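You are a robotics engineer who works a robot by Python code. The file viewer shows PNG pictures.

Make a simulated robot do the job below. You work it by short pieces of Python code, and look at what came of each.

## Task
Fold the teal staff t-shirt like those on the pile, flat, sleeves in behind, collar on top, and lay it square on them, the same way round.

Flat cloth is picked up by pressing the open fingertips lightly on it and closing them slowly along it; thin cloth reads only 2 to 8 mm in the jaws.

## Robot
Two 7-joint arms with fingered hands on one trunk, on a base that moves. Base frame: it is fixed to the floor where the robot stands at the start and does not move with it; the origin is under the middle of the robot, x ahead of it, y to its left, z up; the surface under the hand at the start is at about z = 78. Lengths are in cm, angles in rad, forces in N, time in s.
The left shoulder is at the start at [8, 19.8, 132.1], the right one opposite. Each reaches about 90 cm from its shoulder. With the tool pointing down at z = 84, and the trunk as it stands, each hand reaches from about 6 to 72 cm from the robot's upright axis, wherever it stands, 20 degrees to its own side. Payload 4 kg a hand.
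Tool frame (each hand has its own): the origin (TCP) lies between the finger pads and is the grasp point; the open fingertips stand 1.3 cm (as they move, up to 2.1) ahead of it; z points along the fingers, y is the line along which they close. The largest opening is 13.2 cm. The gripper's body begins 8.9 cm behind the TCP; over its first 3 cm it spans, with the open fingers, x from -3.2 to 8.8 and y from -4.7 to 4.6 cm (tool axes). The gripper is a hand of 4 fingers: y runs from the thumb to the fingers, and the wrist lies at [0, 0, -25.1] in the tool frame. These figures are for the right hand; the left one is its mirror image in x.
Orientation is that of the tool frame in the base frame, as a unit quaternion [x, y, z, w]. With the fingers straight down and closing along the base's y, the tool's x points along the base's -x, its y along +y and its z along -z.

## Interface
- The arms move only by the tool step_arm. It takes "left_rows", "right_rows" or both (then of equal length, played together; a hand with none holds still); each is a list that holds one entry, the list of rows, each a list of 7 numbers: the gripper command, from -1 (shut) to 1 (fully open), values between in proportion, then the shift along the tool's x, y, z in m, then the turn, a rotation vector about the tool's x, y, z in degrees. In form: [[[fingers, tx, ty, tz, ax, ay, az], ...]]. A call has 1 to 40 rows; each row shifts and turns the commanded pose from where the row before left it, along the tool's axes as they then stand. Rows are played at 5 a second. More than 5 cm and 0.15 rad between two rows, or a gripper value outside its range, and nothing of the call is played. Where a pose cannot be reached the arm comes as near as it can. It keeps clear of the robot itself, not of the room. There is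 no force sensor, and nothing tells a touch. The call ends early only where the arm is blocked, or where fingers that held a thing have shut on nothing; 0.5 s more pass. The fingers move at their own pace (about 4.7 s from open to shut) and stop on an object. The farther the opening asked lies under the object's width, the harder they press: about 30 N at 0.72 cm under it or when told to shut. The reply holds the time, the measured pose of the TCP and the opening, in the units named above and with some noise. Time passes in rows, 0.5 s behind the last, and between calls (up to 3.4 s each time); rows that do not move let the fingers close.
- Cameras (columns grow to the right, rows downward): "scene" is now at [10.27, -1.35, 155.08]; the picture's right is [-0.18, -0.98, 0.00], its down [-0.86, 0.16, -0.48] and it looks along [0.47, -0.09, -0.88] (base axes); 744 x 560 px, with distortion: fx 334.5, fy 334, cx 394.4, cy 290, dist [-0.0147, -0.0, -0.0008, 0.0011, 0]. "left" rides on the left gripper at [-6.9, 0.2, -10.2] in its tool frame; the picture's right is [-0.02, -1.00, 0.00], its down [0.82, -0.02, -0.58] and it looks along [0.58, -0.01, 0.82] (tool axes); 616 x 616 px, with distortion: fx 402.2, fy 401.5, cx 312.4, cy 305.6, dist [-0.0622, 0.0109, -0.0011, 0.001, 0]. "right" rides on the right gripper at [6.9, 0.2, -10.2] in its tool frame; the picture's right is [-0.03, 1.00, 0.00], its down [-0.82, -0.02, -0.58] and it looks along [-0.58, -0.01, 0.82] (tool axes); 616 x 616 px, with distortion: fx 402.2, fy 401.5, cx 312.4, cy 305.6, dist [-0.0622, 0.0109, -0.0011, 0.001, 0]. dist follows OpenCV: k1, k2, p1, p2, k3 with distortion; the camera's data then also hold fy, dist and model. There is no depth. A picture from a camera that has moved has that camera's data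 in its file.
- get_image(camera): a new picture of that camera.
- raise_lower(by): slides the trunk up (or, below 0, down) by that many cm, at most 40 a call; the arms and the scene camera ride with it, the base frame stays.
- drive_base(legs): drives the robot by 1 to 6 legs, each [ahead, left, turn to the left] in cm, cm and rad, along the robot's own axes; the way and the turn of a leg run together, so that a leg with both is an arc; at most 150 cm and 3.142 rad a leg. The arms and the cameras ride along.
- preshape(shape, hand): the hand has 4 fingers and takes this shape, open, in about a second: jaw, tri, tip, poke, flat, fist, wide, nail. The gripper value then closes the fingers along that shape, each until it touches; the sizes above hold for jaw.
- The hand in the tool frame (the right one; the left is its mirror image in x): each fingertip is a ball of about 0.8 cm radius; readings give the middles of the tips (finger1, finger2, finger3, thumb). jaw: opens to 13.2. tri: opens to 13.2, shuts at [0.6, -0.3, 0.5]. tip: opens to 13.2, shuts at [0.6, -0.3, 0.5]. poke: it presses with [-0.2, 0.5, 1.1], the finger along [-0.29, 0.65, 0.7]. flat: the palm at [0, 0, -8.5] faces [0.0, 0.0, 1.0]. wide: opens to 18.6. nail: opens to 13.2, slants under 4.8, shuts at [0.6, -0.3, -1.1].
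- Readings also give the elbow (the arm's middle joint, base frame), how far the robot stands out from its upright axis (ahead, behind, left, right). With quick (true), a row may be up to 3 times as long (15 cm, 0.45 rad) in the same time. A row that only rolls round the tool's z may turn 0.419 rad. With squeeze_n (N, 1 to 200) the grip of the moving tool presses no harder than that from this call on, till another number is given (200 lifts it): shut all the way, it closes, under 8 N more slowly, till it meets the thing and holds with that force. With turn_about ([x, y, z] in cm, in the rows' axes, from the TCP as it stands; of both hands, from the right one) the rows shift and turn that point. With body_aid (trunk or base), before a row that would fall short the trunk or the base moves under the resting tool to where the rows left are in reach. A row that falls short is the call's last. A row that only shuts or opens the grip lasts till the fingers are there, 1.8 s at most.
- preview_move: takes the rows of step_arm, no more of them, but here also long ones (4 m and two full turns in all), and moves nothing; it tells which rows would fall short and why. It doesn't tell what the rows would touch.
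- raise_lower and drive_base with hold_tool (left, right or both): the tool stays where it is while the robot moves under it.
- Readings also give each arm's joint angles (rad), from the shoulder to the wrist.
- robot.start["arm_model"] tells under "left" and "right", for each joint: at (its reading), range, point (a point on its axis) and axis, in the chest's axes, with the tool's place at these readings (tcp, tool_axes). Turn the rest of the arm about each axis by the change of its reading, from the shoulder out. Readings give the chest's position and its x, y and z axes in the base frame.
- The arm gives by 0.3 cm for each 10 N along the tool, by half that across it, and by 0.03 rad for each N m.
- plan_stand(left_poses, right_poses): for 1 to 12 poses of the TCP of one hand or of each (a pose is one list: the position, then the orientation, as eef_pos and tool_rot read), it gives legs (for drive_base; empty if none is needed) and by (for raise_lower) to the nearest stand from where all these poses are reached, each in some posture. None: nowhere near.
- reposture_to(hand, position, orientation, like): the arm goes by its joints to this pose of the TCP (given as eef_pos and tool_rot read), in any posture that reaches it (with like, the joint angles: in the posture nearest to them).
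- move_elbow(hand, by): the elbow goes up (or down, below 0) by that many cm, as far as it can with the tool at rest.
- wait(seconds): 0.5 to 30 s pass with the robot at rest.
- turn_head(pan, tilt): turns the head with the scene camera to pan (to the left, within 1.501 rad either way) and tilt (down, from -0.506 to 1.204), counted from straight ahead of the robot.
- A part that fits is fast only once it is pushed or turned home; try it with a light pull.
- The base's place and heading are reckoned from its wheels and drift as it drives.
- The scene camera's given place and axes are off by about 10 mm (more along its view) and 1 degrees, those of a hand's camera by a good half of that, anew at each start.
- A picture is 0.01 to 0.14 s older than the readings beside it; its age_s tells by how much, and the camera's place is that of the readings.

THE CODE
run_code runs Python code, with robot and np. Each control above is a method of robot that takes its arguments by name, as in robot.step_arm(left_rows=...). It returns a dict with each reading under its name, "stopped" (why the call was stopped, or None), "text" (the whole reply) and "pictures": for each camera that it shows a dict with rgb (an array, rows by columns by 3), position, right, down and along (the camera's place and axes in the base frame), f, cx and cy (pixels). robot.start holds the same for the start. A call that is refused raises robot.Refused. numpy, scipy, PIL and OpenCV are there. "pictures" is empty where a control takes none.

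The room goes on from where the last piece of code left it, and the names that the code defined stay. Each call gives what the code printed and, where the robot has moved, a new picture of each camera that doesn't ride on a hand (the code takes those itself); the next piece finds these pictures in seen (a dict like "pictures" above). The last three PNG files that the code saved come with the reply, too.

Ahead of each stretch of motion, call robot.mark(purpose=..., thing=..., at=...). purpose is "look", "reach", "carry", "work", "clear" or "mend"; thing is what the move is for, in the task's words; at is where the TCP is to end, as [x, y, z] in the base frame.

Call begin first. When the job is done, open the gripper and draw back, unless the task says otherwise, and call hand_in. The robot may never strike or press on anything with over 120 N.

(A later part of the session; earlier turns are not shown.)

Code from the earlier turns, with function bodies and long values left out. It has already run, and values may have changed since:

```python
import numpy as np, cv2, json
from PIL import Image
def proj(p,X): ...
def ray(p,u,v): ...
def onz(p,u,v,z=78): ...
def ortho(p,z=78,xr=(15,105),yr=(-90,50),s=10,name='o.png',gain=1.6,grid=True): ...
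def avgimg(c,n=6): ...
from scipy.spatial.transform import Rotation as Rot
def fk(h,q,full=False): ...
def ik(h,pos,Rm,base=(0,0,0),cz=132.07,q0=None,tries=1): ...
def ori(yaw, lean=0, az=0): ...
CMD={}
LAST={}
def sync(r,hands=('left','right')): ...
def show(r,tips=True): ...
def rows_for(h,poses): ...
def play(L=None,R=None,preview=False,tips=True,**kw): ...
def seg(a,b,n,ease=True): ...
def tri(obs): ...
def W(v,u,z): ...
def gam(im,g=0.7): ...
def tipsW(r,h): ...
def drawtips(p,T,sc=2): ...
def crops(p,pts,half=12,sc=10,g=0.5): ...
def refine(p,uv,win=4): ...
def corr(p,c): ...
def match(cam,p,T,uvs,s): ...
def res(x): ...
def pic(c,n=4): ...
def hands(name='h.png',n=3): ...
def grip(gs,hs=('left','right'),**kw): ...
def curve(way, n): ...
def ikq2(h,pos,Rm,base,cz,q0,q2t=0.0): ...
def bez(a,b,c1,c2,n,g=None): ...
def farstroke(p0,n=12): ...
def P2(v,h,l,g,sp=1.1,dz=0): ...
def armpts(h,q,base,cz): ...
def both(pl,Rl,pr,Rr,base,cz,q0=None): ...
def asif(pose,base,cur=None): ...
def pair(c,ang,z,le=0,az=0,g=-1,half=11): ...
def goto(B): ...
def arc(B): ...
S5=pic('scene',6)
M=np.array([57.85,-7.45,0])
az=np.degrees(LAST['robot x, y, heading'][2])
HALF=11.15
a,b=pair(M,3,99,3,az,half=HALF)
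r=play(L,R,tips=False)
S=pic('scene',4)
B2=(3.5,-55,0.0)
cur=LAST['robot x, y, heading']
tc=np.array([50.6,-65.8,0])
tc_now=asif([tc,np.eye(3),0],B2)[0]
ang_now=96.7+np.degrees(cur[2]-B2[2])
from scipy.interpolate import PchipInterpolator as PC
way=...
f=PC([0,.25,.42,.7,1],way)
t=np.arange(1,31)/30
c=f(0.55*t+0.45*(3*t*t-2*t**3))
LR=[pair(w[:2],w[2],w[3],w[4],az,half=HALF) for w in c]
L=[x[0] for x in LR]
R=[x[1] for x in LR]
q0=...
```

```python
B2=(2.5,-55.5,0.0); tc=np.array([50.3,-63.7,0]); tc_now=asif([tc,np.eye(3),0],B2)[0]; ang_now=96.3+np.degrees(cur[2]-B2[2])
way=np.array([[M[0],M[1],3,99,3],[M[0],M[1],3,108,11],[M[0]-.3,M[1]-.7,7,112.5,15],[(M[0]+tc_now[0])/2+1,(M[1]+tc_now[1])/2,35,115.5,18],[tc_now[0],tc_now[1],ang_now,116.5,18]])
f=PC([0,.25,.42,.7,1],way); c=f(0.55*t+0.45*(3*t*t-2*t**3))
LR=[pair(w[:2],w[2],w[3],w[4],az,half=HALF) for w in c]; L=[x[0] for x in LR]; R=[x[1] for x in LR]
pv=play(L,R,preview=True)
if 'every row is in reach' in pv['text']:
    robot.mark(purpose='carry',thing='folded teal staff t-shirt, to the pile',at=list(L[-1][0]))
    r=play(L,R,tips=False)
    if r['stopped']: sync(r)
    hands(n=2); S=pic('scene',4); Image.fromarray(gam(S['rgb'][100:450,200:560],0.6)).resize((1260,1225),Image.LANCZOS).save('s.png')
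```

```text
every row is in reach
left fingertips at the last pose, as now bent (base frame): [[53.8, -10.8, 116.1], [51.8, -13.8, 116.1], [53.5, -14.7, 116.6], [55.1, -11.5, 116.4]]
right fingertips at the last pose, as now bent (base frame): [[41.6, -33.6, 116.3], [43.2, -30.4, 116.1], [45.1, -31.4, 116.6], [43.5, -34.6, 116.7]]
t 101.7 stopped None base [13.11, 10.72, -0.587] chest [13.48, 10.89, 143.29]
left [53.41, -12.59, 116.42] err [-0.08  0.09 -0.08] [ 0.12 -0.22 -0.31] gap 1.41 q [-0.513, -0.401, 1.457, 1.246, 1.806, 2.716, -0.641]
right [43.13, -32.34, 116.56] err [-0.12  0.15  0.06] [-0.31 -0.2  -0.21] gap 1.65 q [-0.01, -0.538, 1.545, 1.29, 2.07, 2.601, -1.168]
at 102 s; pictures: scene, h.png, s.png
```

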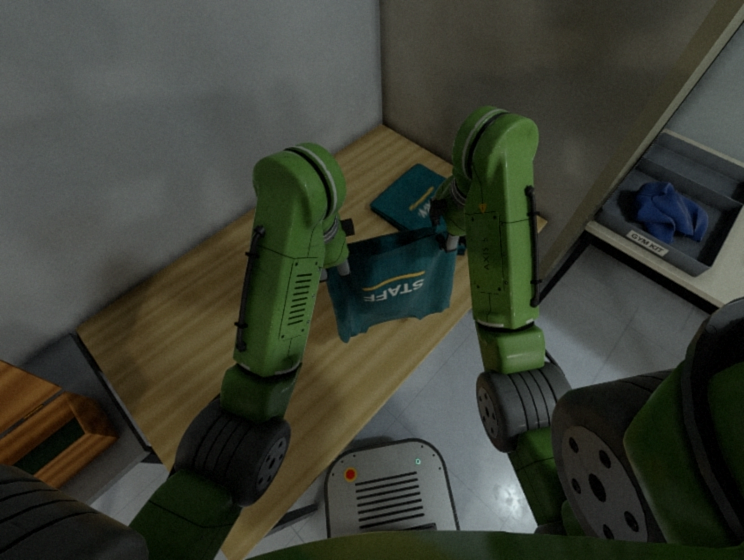

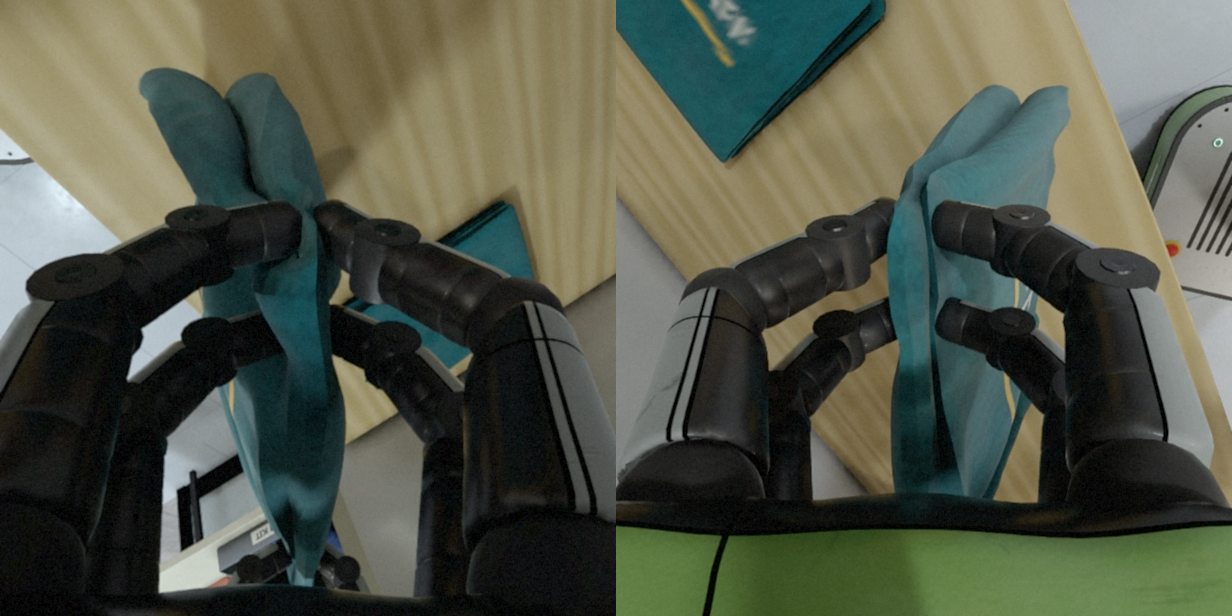

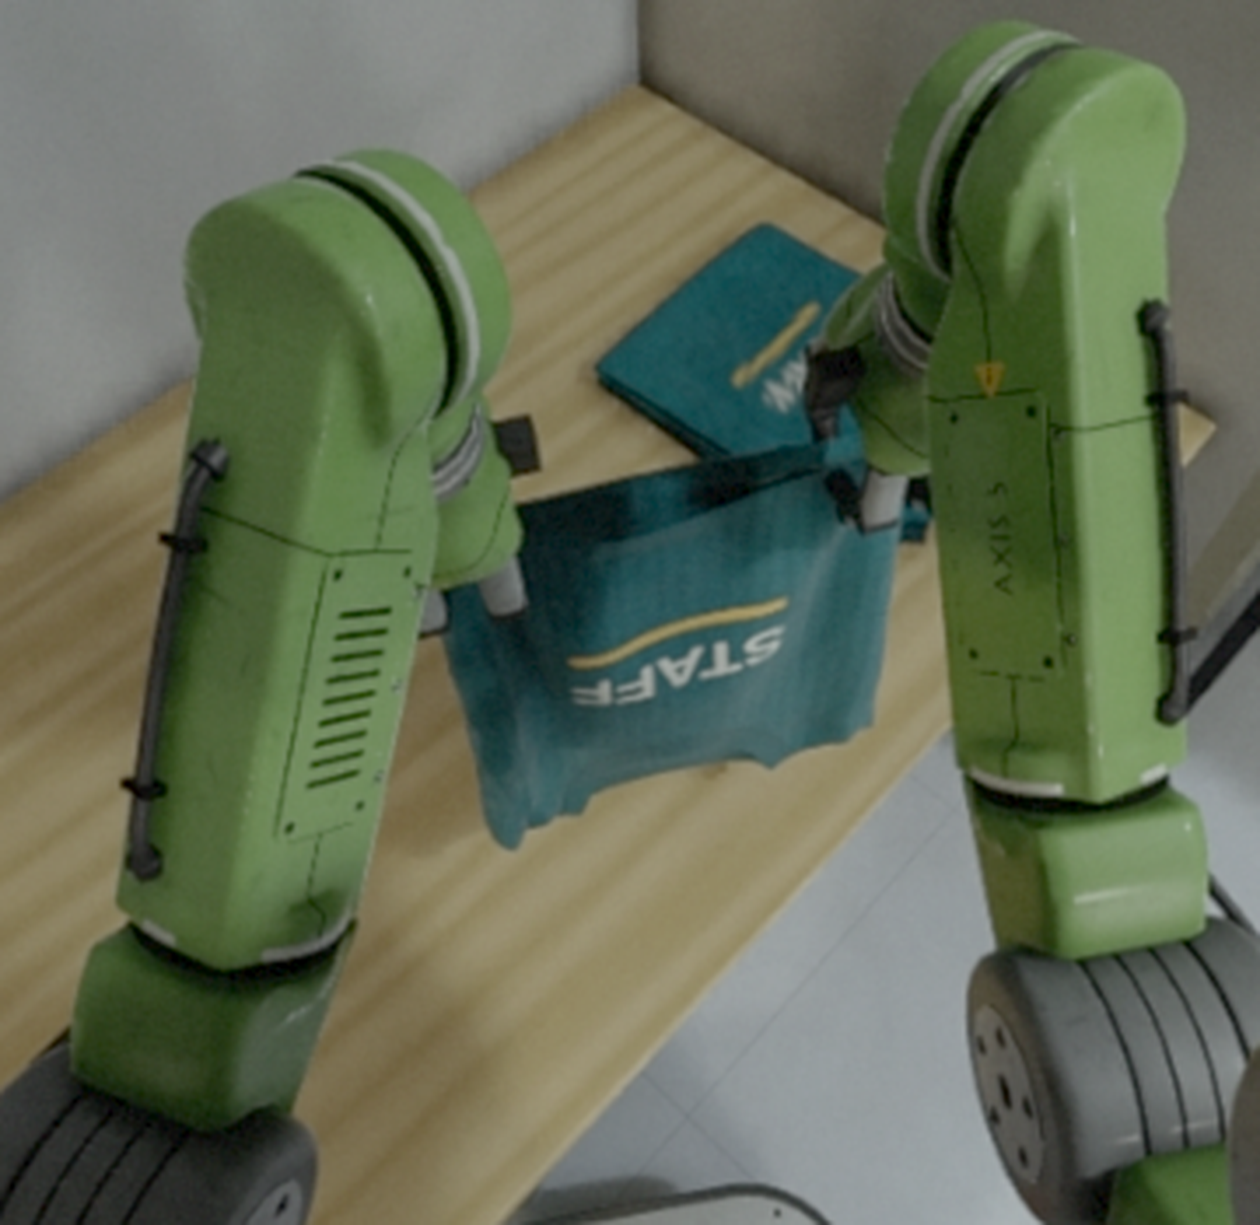

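```python
leg=arc(B2); print(leg)
x,y,h=LAST['robot x, y, heading']; rel=Rot.from_euler('z',-h).apply(CMD['right'][0]-[x,y,0]); p=np.array([x,y,0.])
for i in range(100):
    p+=Rot.from_euler('z',h+leg[2]*(i+.5)/100).apply([leg[0],leg[1],0])/100
    if i%20==19: print(p,p+Rot.from_euler('z',h+leg[2]*(i+1)/100).apply(rel))
robot.mark(purpose='carry',thing='folded teal staff t-shirt, to the pile',at=[49.1,-52.6,116.5])
r=robot.drive_base(legs=[leg]); sync(r); show(r,False)
```

```text
[9.131990488532963, -67.42157837882631, 0.587]
[ 7.89 -1.84  0.  ] [ 42.88 -41.22 116.5 ]
[  4.18 -14.92   0.  ] [ 43.55 -49.93 116.5 ]
[  2.03 -28.35   0.  ] [ 45.22 -58.51 116.5 ]
[  1.47 -41.94   0.  ] [ 47.9  -66.83 116.5 ]
[  2.5 -55.5   0. ] [ 51.52 -74.78 116.5 ]
t 106.8 stopped None base [2.08, -54.16, -0.028] chest [2.47, -54.42, 143.29]
left [48.76, -53.24, 116.41] err [0. 0. 0.] [0. 0. 0.] gap 1.41 q [-0.513, -0.401, 1.457, 1.246, 1.806, 2.716, -0.641]
right [50.5, -75.48, 116.55] err [0. 0. 0.] [0. 0. 0.] gap 1.62 q [-0.009, -0.536, 1.545, 1.288, 2.07, 2.601, -1.168]
at 107 s; pictures: scene
```

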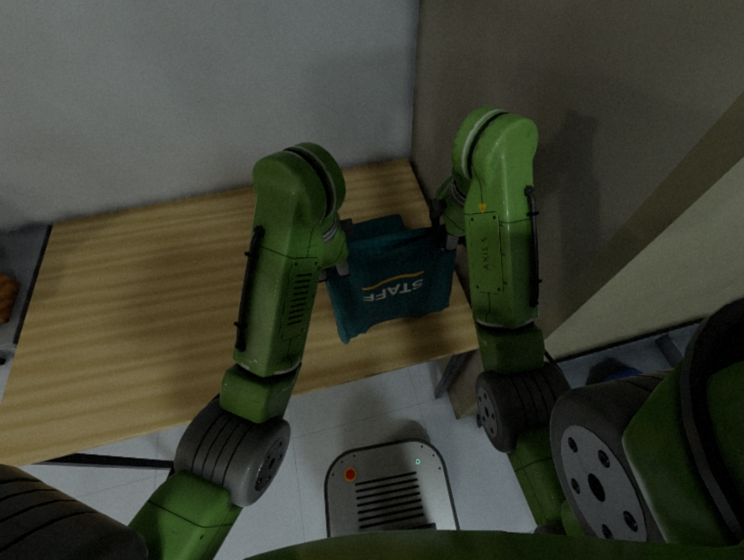

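```python
a,b=hands(n=3); S6=pic('scene',6); Image.fromarray(gam(S6['rgb'][100:450,200:560],0.6)).resize((1260,1225),Image.LANCZOS).save('s.png')
oa=ortho(a,z=82.3,xr=(35,95),yr=(-90,-35),s=12,name=None,gain=1.6); ob=ortho(b,z=82.3,xr=(35,95),yr=(-90,-35),s=12,name=None,gain=1.6)
Image.fromarray(np.hstack([oa,ob])).save('o2.png')
```

```text
at 109 s; pictures: h.png, s.png, o2.png
```

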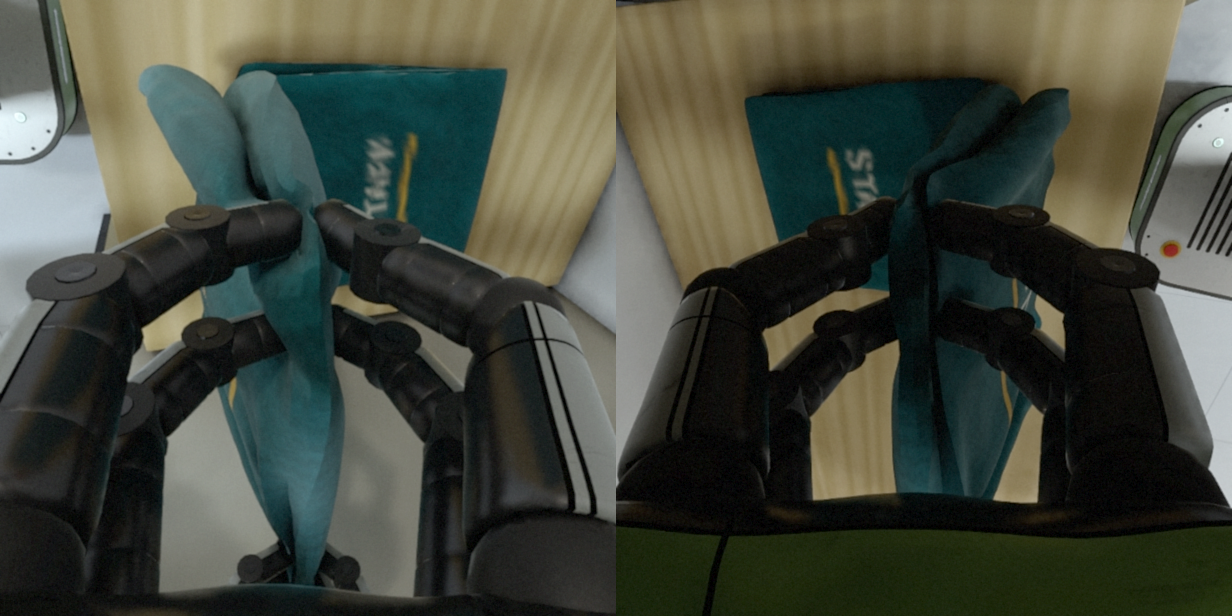

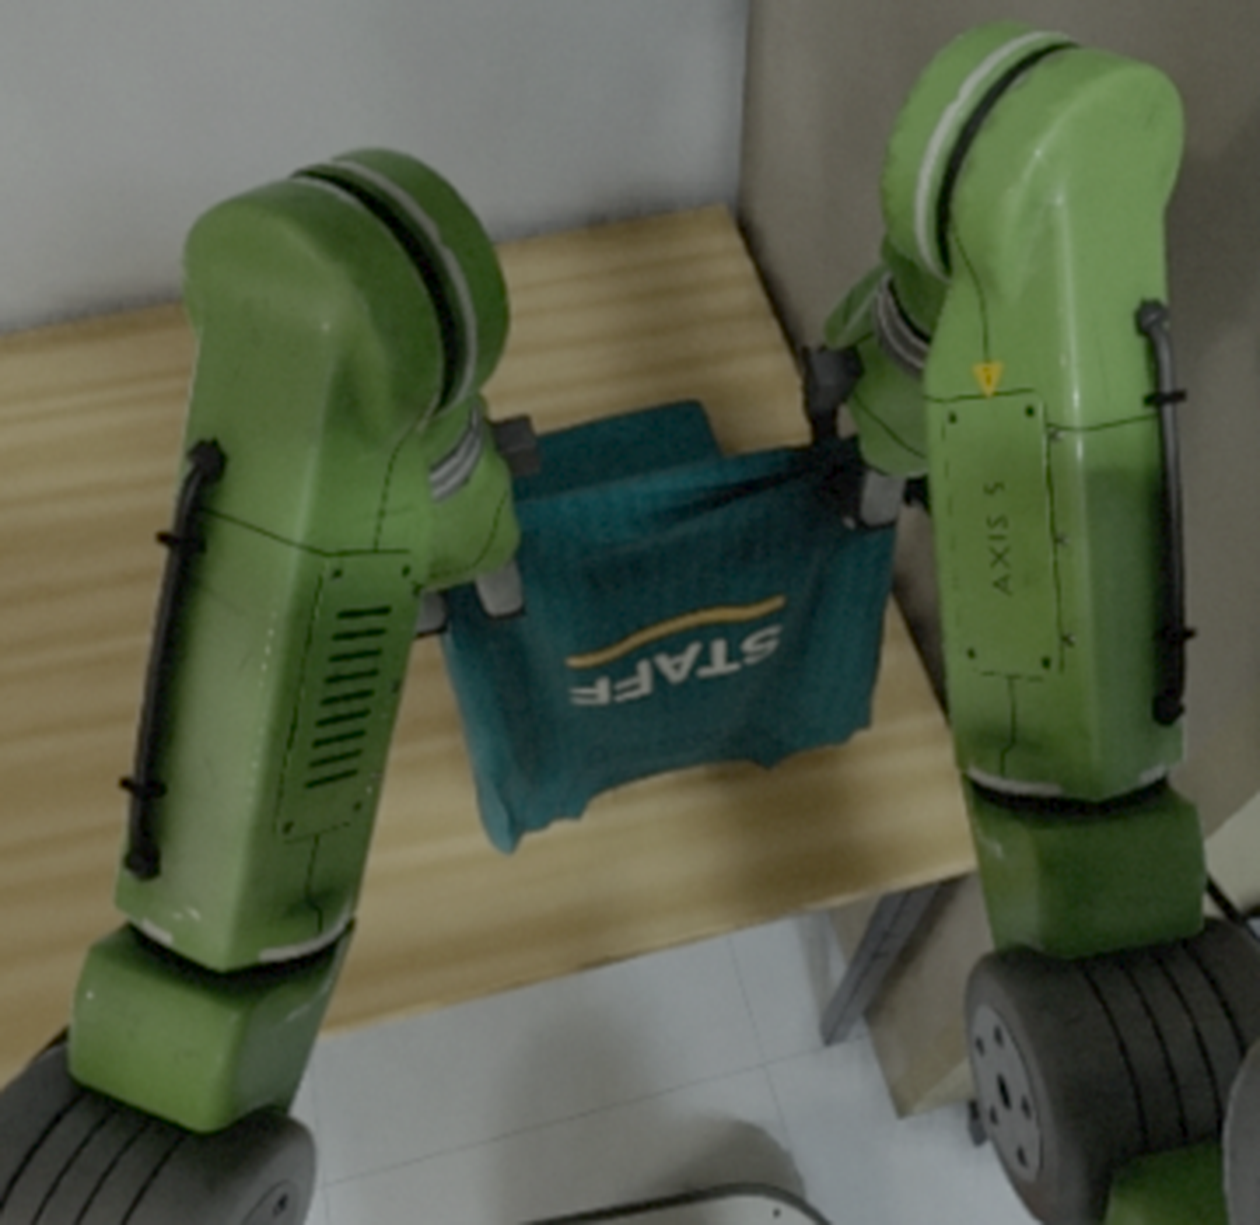

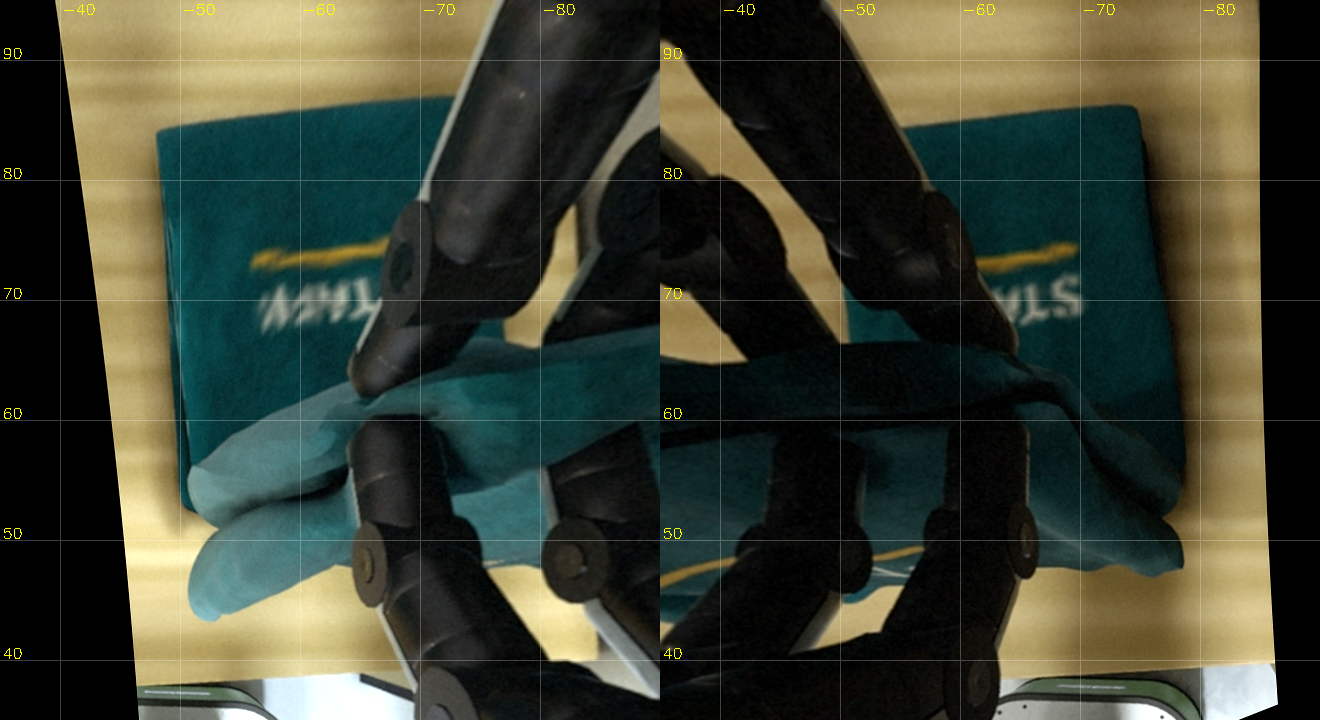

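```python
print('far-left',onz(a,507,69,82.2),'far-right',onz(b,130,97,82.2),onz(S6,400,214.5,82.2),'bar L',onz(a,413,133,82.3),'bar R',onz(b,215,148,82.3))
PA=np.radians(6.2); ES=np.array([np.cos(PA),np.sin(PA),0]); ET=np.array([-np.sin(PA),np.cos(PA),0])
PC0=np.array([50.8,-65.0,0])
def pp(s,z,le,g=-1,t=0): return pair(PC0+ES*s+ET*t,96.2,z,le,6.2,g,half=HALF)
robot.mark(purpose='carry',thing='folded teal staff t-shirt, onto the pile',at=list(pp(31,85.8,0)[0][0]))
r=robot.raise_lower(by=-4.5); sync(r); show(r,False)
m=(CMD['left'][0]+CMD['right'][0])/2; s0=(m-PC0)@ES; t0=(m-PC0)@ET; print(s0,t0,m[2])
c=curve([(s0,m[2],18),(s0+3.5,m[2]-3.3,15),(7,104.3,10),(14.5,98,4)],14)
LR=[pp(s,z,l) for s,z,l in c]; L=[x[0] for x in LR]; R=[x[1] for x in LR]
# blend the small yaw/side offset in over the first rows
for X,h in ((L,'left'),(R,'right')):
    st=pp(s0,m[2],18)[0 if h=='left' else 1]; dp=CMD[h][0]-st[0]; dr=Rot.from_matrix(CMD[h][1]@st[1].T).as_rotvec()
    for i in range(4):
        w=1-(i+1)/4; X[i][0]=X[i][0]+dp*w; X[i][1]=Rot.from_rotvec(dr*w).as_matrix()@X[i][1]
pv=play(L,R,preview=True)
if 'every row is in reach' in pv['text']:
    r=play(L,R,tips=False)
    if r['stopped']: sync(r)
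a,b=hands(n=2); S=pic('scene',4); Image.fromarray(gam(S['rgb'][130:400,250:520],0.6)).resize((1215,1215),Image.LANCZOS).save('s.png')
```

```text
far-left [ 84.17 -48.03  82.2 ] far-right [ 85.88 -74.77  82.2 ] [ 86.27 -75.2   82.2 ] bar L [ 73.28 -55.87  82.3 ] bar R [ 74.12 -69.81  82.3 ]
t 110.6 stopped None base [2.08, -54.16, -0.028] chest [2.44, -54.33, 139.01]
left [48.77, -53.2, 111.97] err [0. 0. 0.] [0. 0. 0.] gap 1.41 q [-0.515, -0.398, 1.447, 1.251, 1.812, 2.709, -0.635]
right [50.46, -75.35, 112.11] err [0. 0. 0.] [0. 0. 0.] gap 1.62 q [-0.01, -0.531, 1.527, 1.302, 2.068, 2.602, -1.169]
-1.099769359420323 0.8487386853915595 112.03999999999999
every row is in reach
left fingertips at the last pose, as now bent (base frame): [[63.2, -50.7, 97.8], [63.4, -54.3, 97.8], [65.4, -54.1, 97.8], [64.7, -50.5, 97.7]]
right fingertips at the last pose, as now bent (base frame): [[65.8, -76.6, 97.8], [65.3, -73.0, 97.8], [67.4, -72.8, 97.7], [67.8, -76.5, 97.7]]
t 114.5 stopped None base [2.08, -54.16, -0.028] chest [2.7, -54.34, 138.79]
left [64.02, -52.33, 98.0] err [0.01 0.02 0.  ] [ 0.03  0.02 -0.11] gap 1.4 q [-0.302, 0.433, 0.654, 0.744, 2.334, 2.203, -0.346]
right [66.44, -74.66, 97.91] err [ 0.02 -0.14 -0.09] [ 0.11  0.11 -0.2 ] gap 1.59 q [-0.021, 0.459, 0.675, 0.663, 2.412, 2.14, -0.853]
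at 116 s; pictures: scene, h.png, s.png
```

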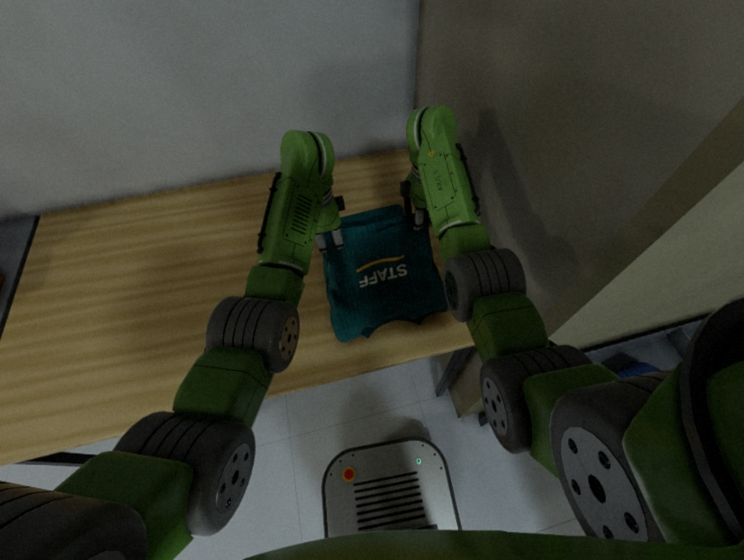

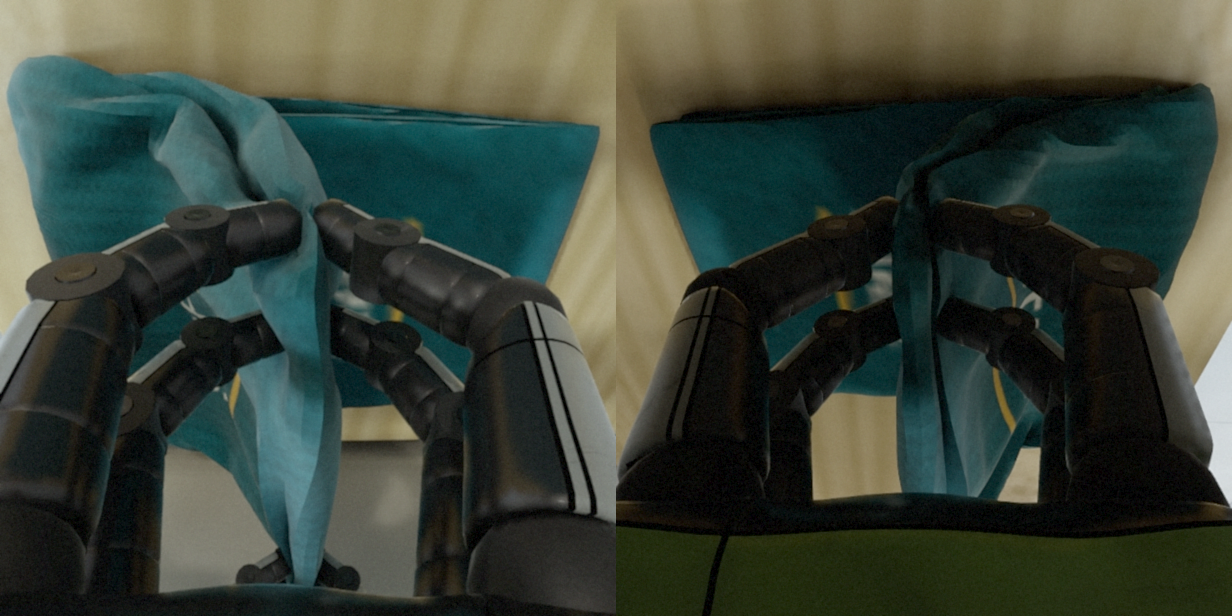

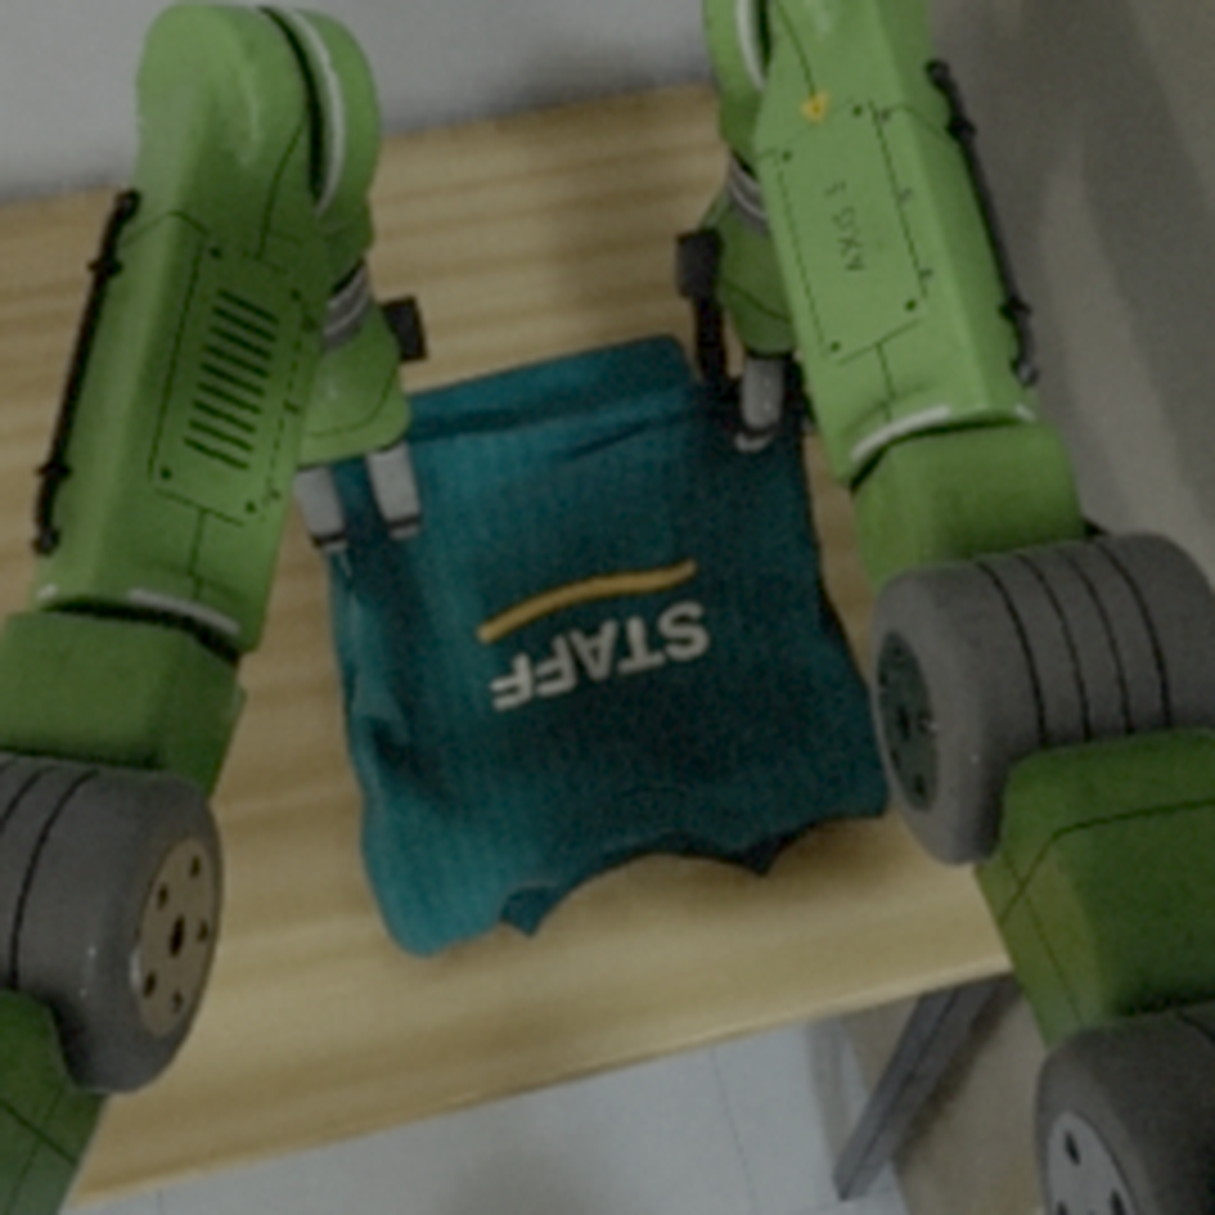

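```python
oa=ortho(a,z=83.5,xr=(38,92),yr=(-88,-40),s=14,name=None,gain=1.8); os_=ortho(S,z=83.5,xr=(38,92),yr=(-88,-40),s=14,name=None,gain=2.2)
Image.fromarray(np.hstack([oa,os_])).save('o2.png')
r=robot.drive_base(legs=[[20,0,0]],hold_tool='both'); show(r,False); sync(r)
a,b=hands(n=2); S=pic('scene',4); ortho(S,z=83.5,xr=(38,92),yr=(-88,-40),s=20,name='o1.png',gain=2.2);
```

```text
t 124.2 stopped None base [22.28, -54.72, -0.039] chest [22.6, -54.96, 138.79]
left [64.17, -52.39, 97.99] err [ 0.16 -0.04 -0.01] [ 0.03  0.03 -0.2 ] gap 1.4 q [-0.468, -0.443, 1.154, 1.304, 2.068, 2.56, -0.442]
right [66.63, -74.73, 97.99] err [ 0.21 -0.21 -0.01] [ 0.04  0.02 -0.28] gap 1.59 q [-0.033, -0.511, 1.239, 1.262, 2.18, 2.482, -1.07]
at 126 s; pictures: scene, o2.png, h.png, o1.png
```

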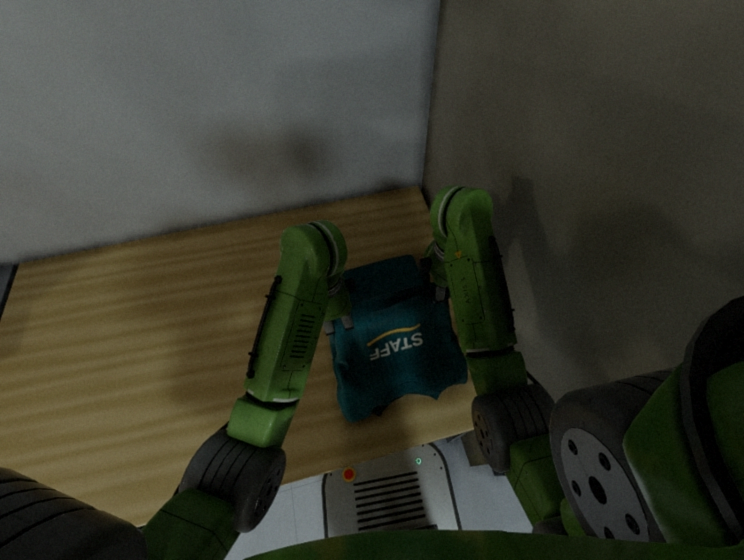

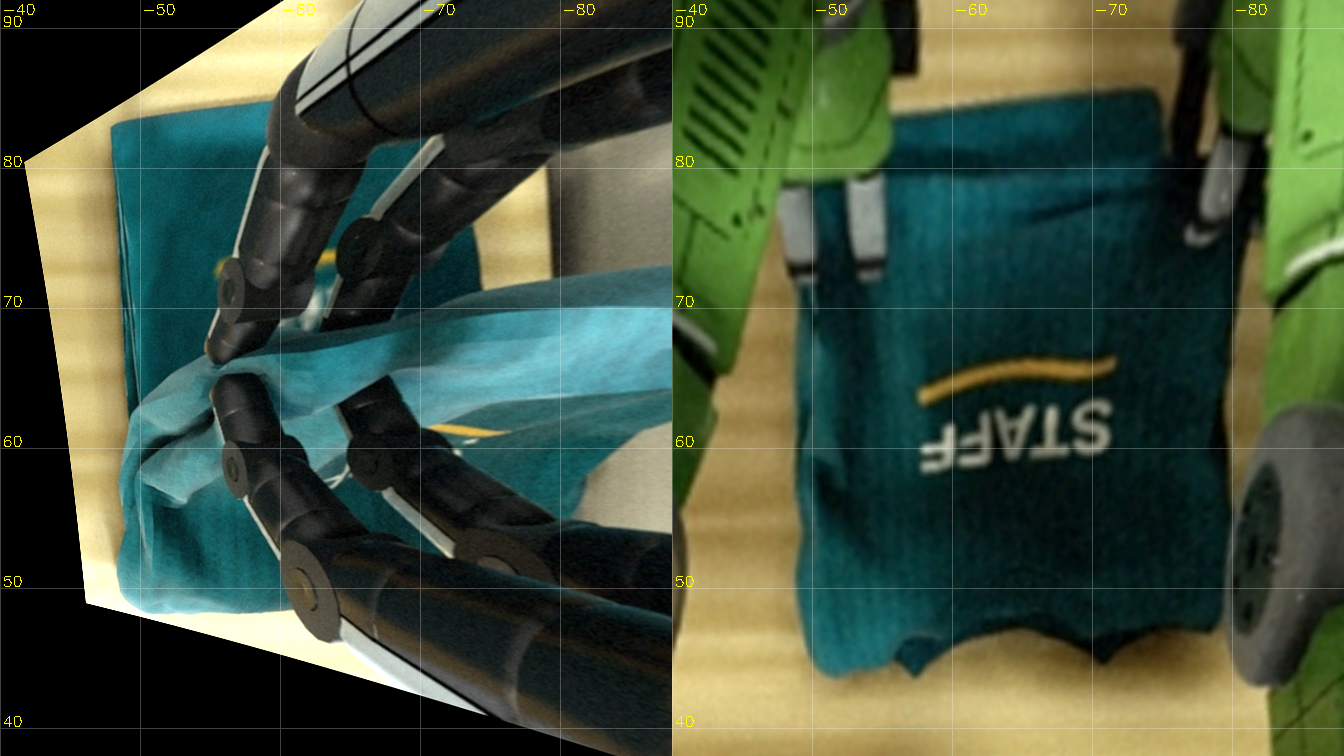

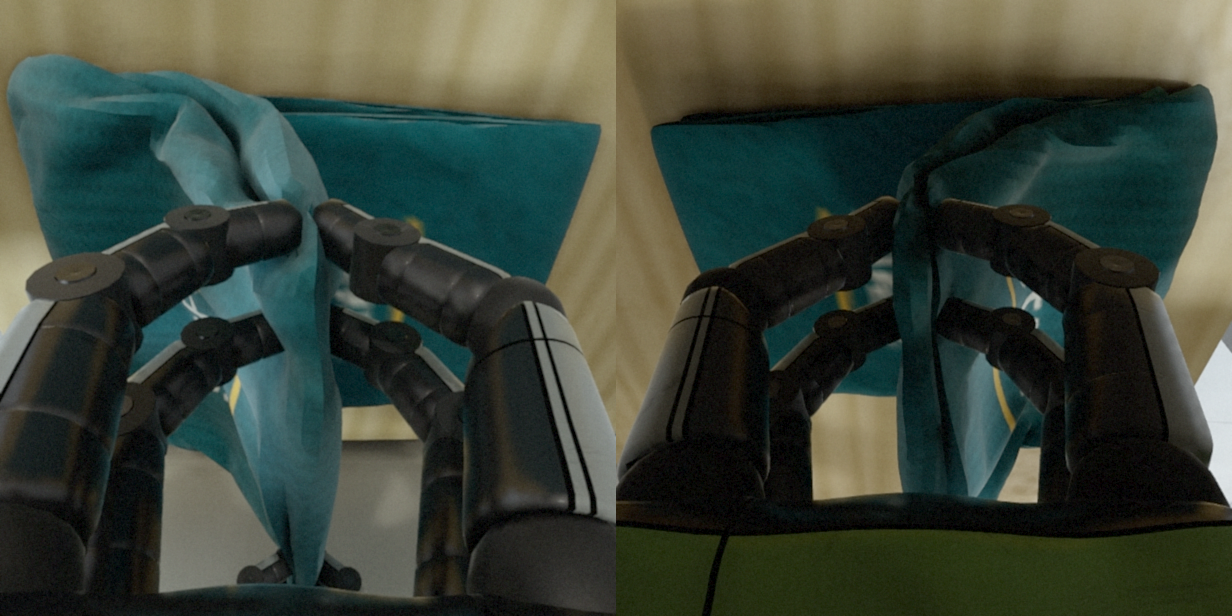

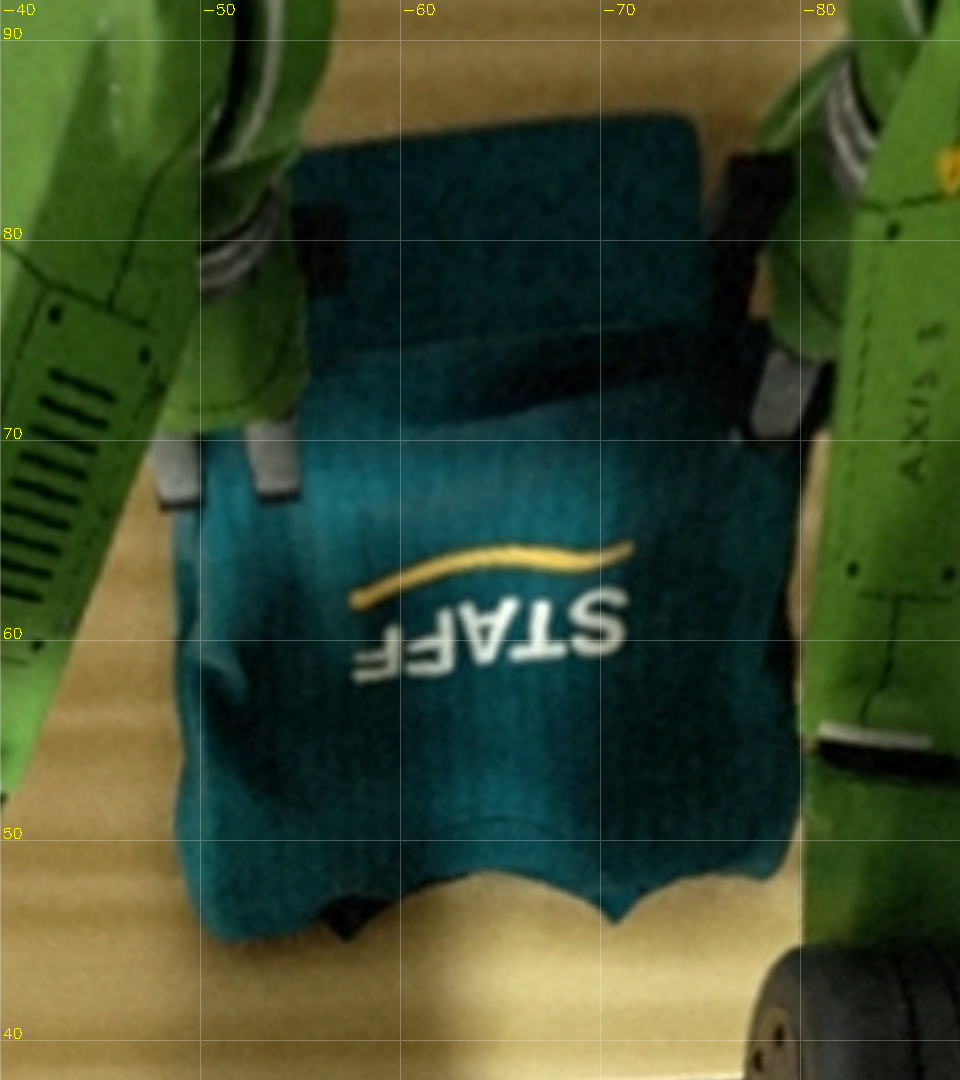

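```python
print('far-left',onz(a,601,125,82.2),'far-right',onz(b,35,126,82.2))
c=curve([(14.7,98,4),(21,92.5,0),(27,88,-5),(30.5,86.6,-8)],16)
LR=[pp(s,z,l) for s,z,l in c]; L=[x[0] for x in LR]; R=[x[1] for x in LR]
pv=play(L,R,preview=True)
if 'every row is in reach' in pv['text']:
    r=play(L,R,tips=False)
    if r['stopped']: sync(r)
a,b=hands(n=3); S=pic('scene',6); ortho(S,z=84,xr=(38,92),yr=(-88,-40),s=20,name='o1.png',gain=2.6);
```

```text
far-left [ 84.29 -47.98  82.2 ] far-right [ 86.62 -74.87  82.2 ]
every row is in reach
left fingertips at the last pose, as now bent (base frame): [[79.1, -49.0, 86.5], [79.3, -52.6, 86.6], [81.3, -52.4, 86.1], [80.6, -48.8, 86.1]]
right fingertips at the last pose, as now bent (base frame): [[81.6, -74.7, 86.6], [81.2, -71.1, 86.5], [83.3, -70.9, 86.1], [83.6, -74.6, 86.1]]
t 133.5 stopped None base [22.27, -54.72, -0.039] chest [22.89, -54.96, 138.79]
left [80.0, -50.72, 86.55] err [ 0.08 -0.1  -0.05] [-0.04 -0.21  0.06] gap 1.4 q [-0.246, 0.518, 0.384, 0.623, 2.517, 2.025, -0.286]
right [82.38, -72.75, 86.51] err [ 0.05  0.04 -0.09] [ 0.1  -0.04 -0.11] gap 1.57 q [-0.079, 0.634, 0.333, 0.489, 2.505, 1.939, -0.691]
at 135 s; pictures: scene, h.png, o1.png
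```

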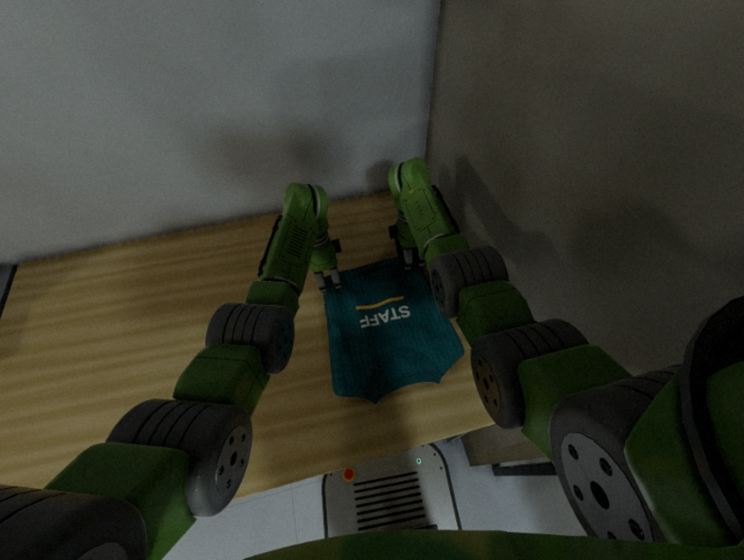

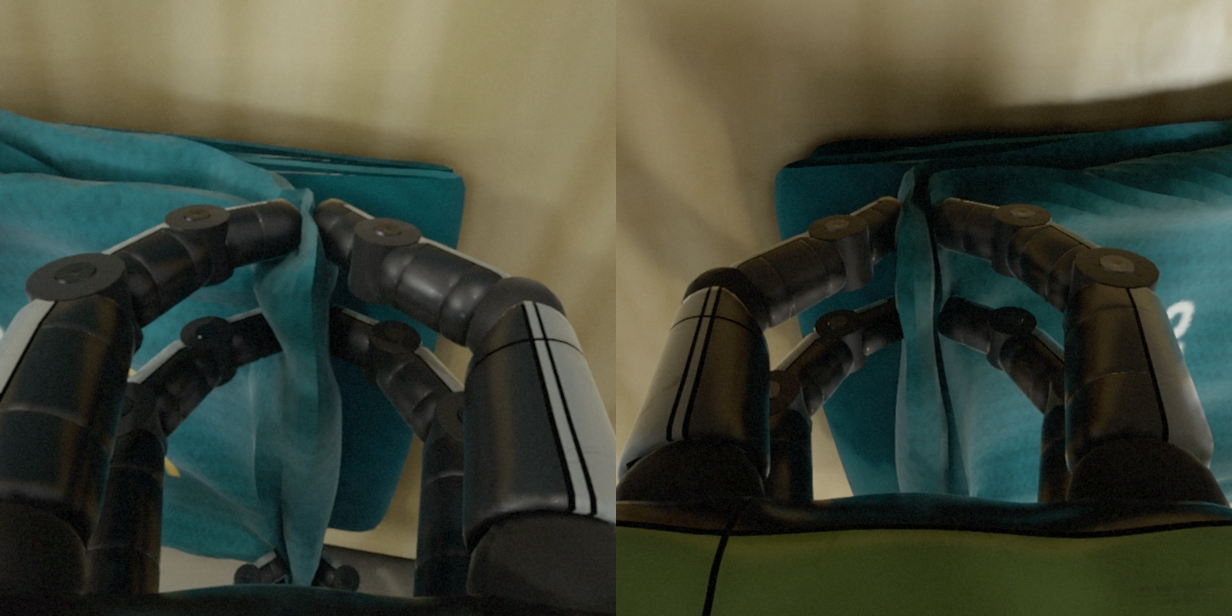

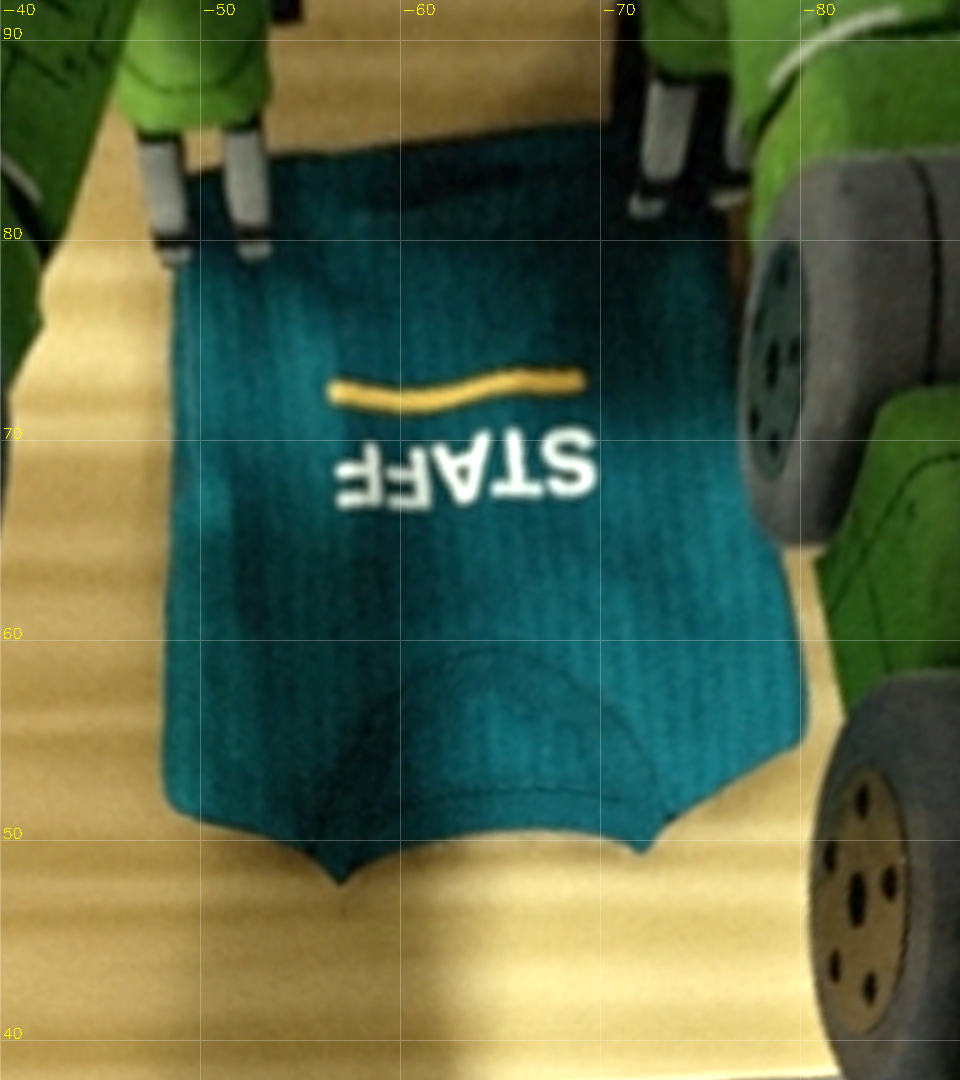

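```python
a_,b_=pp(31.9,85.3,-9); L=seg(CMD['left'],a_,4); R=seg(CMD['right'],b_,4)
robot.mark(purpose='carry',thing='folded teal staff t-shirt, onto the pile',at=list(a_[0]))
r=play(L,R,tips=False)
if r['stopped']: sync(r)
a,b=hands(n=3); S=pic('scene',6); ortho(S,z=84,xr=(38,92),yr=(-88,-40),s=20,name='o1.png',gain=2.6);
```

```text
t 137.5 stopped None base [22.27, -54.72, -0.039] chest [22.88, -54.96, 138.79]
left [81.28, -50.56, 85.2] err [-0.03 -0.09 -0.1 ] [-0.05 -0.15  0.31] gap 1.4 q [-0.234, 0.679, 0.232, 0.513, 2.588, 1.904, -0.237]
right [83.9, -72.62, 85.21] err [ 0.18  0.02 -0.09] [ 0.25 -0.13 -0.04] gap 1.54 q [-0.079, 0.927, 0.031, 0.342, 2.599, 1.742, -0.595]
at 139 s; pictures: scene, h.png, o1.png
```

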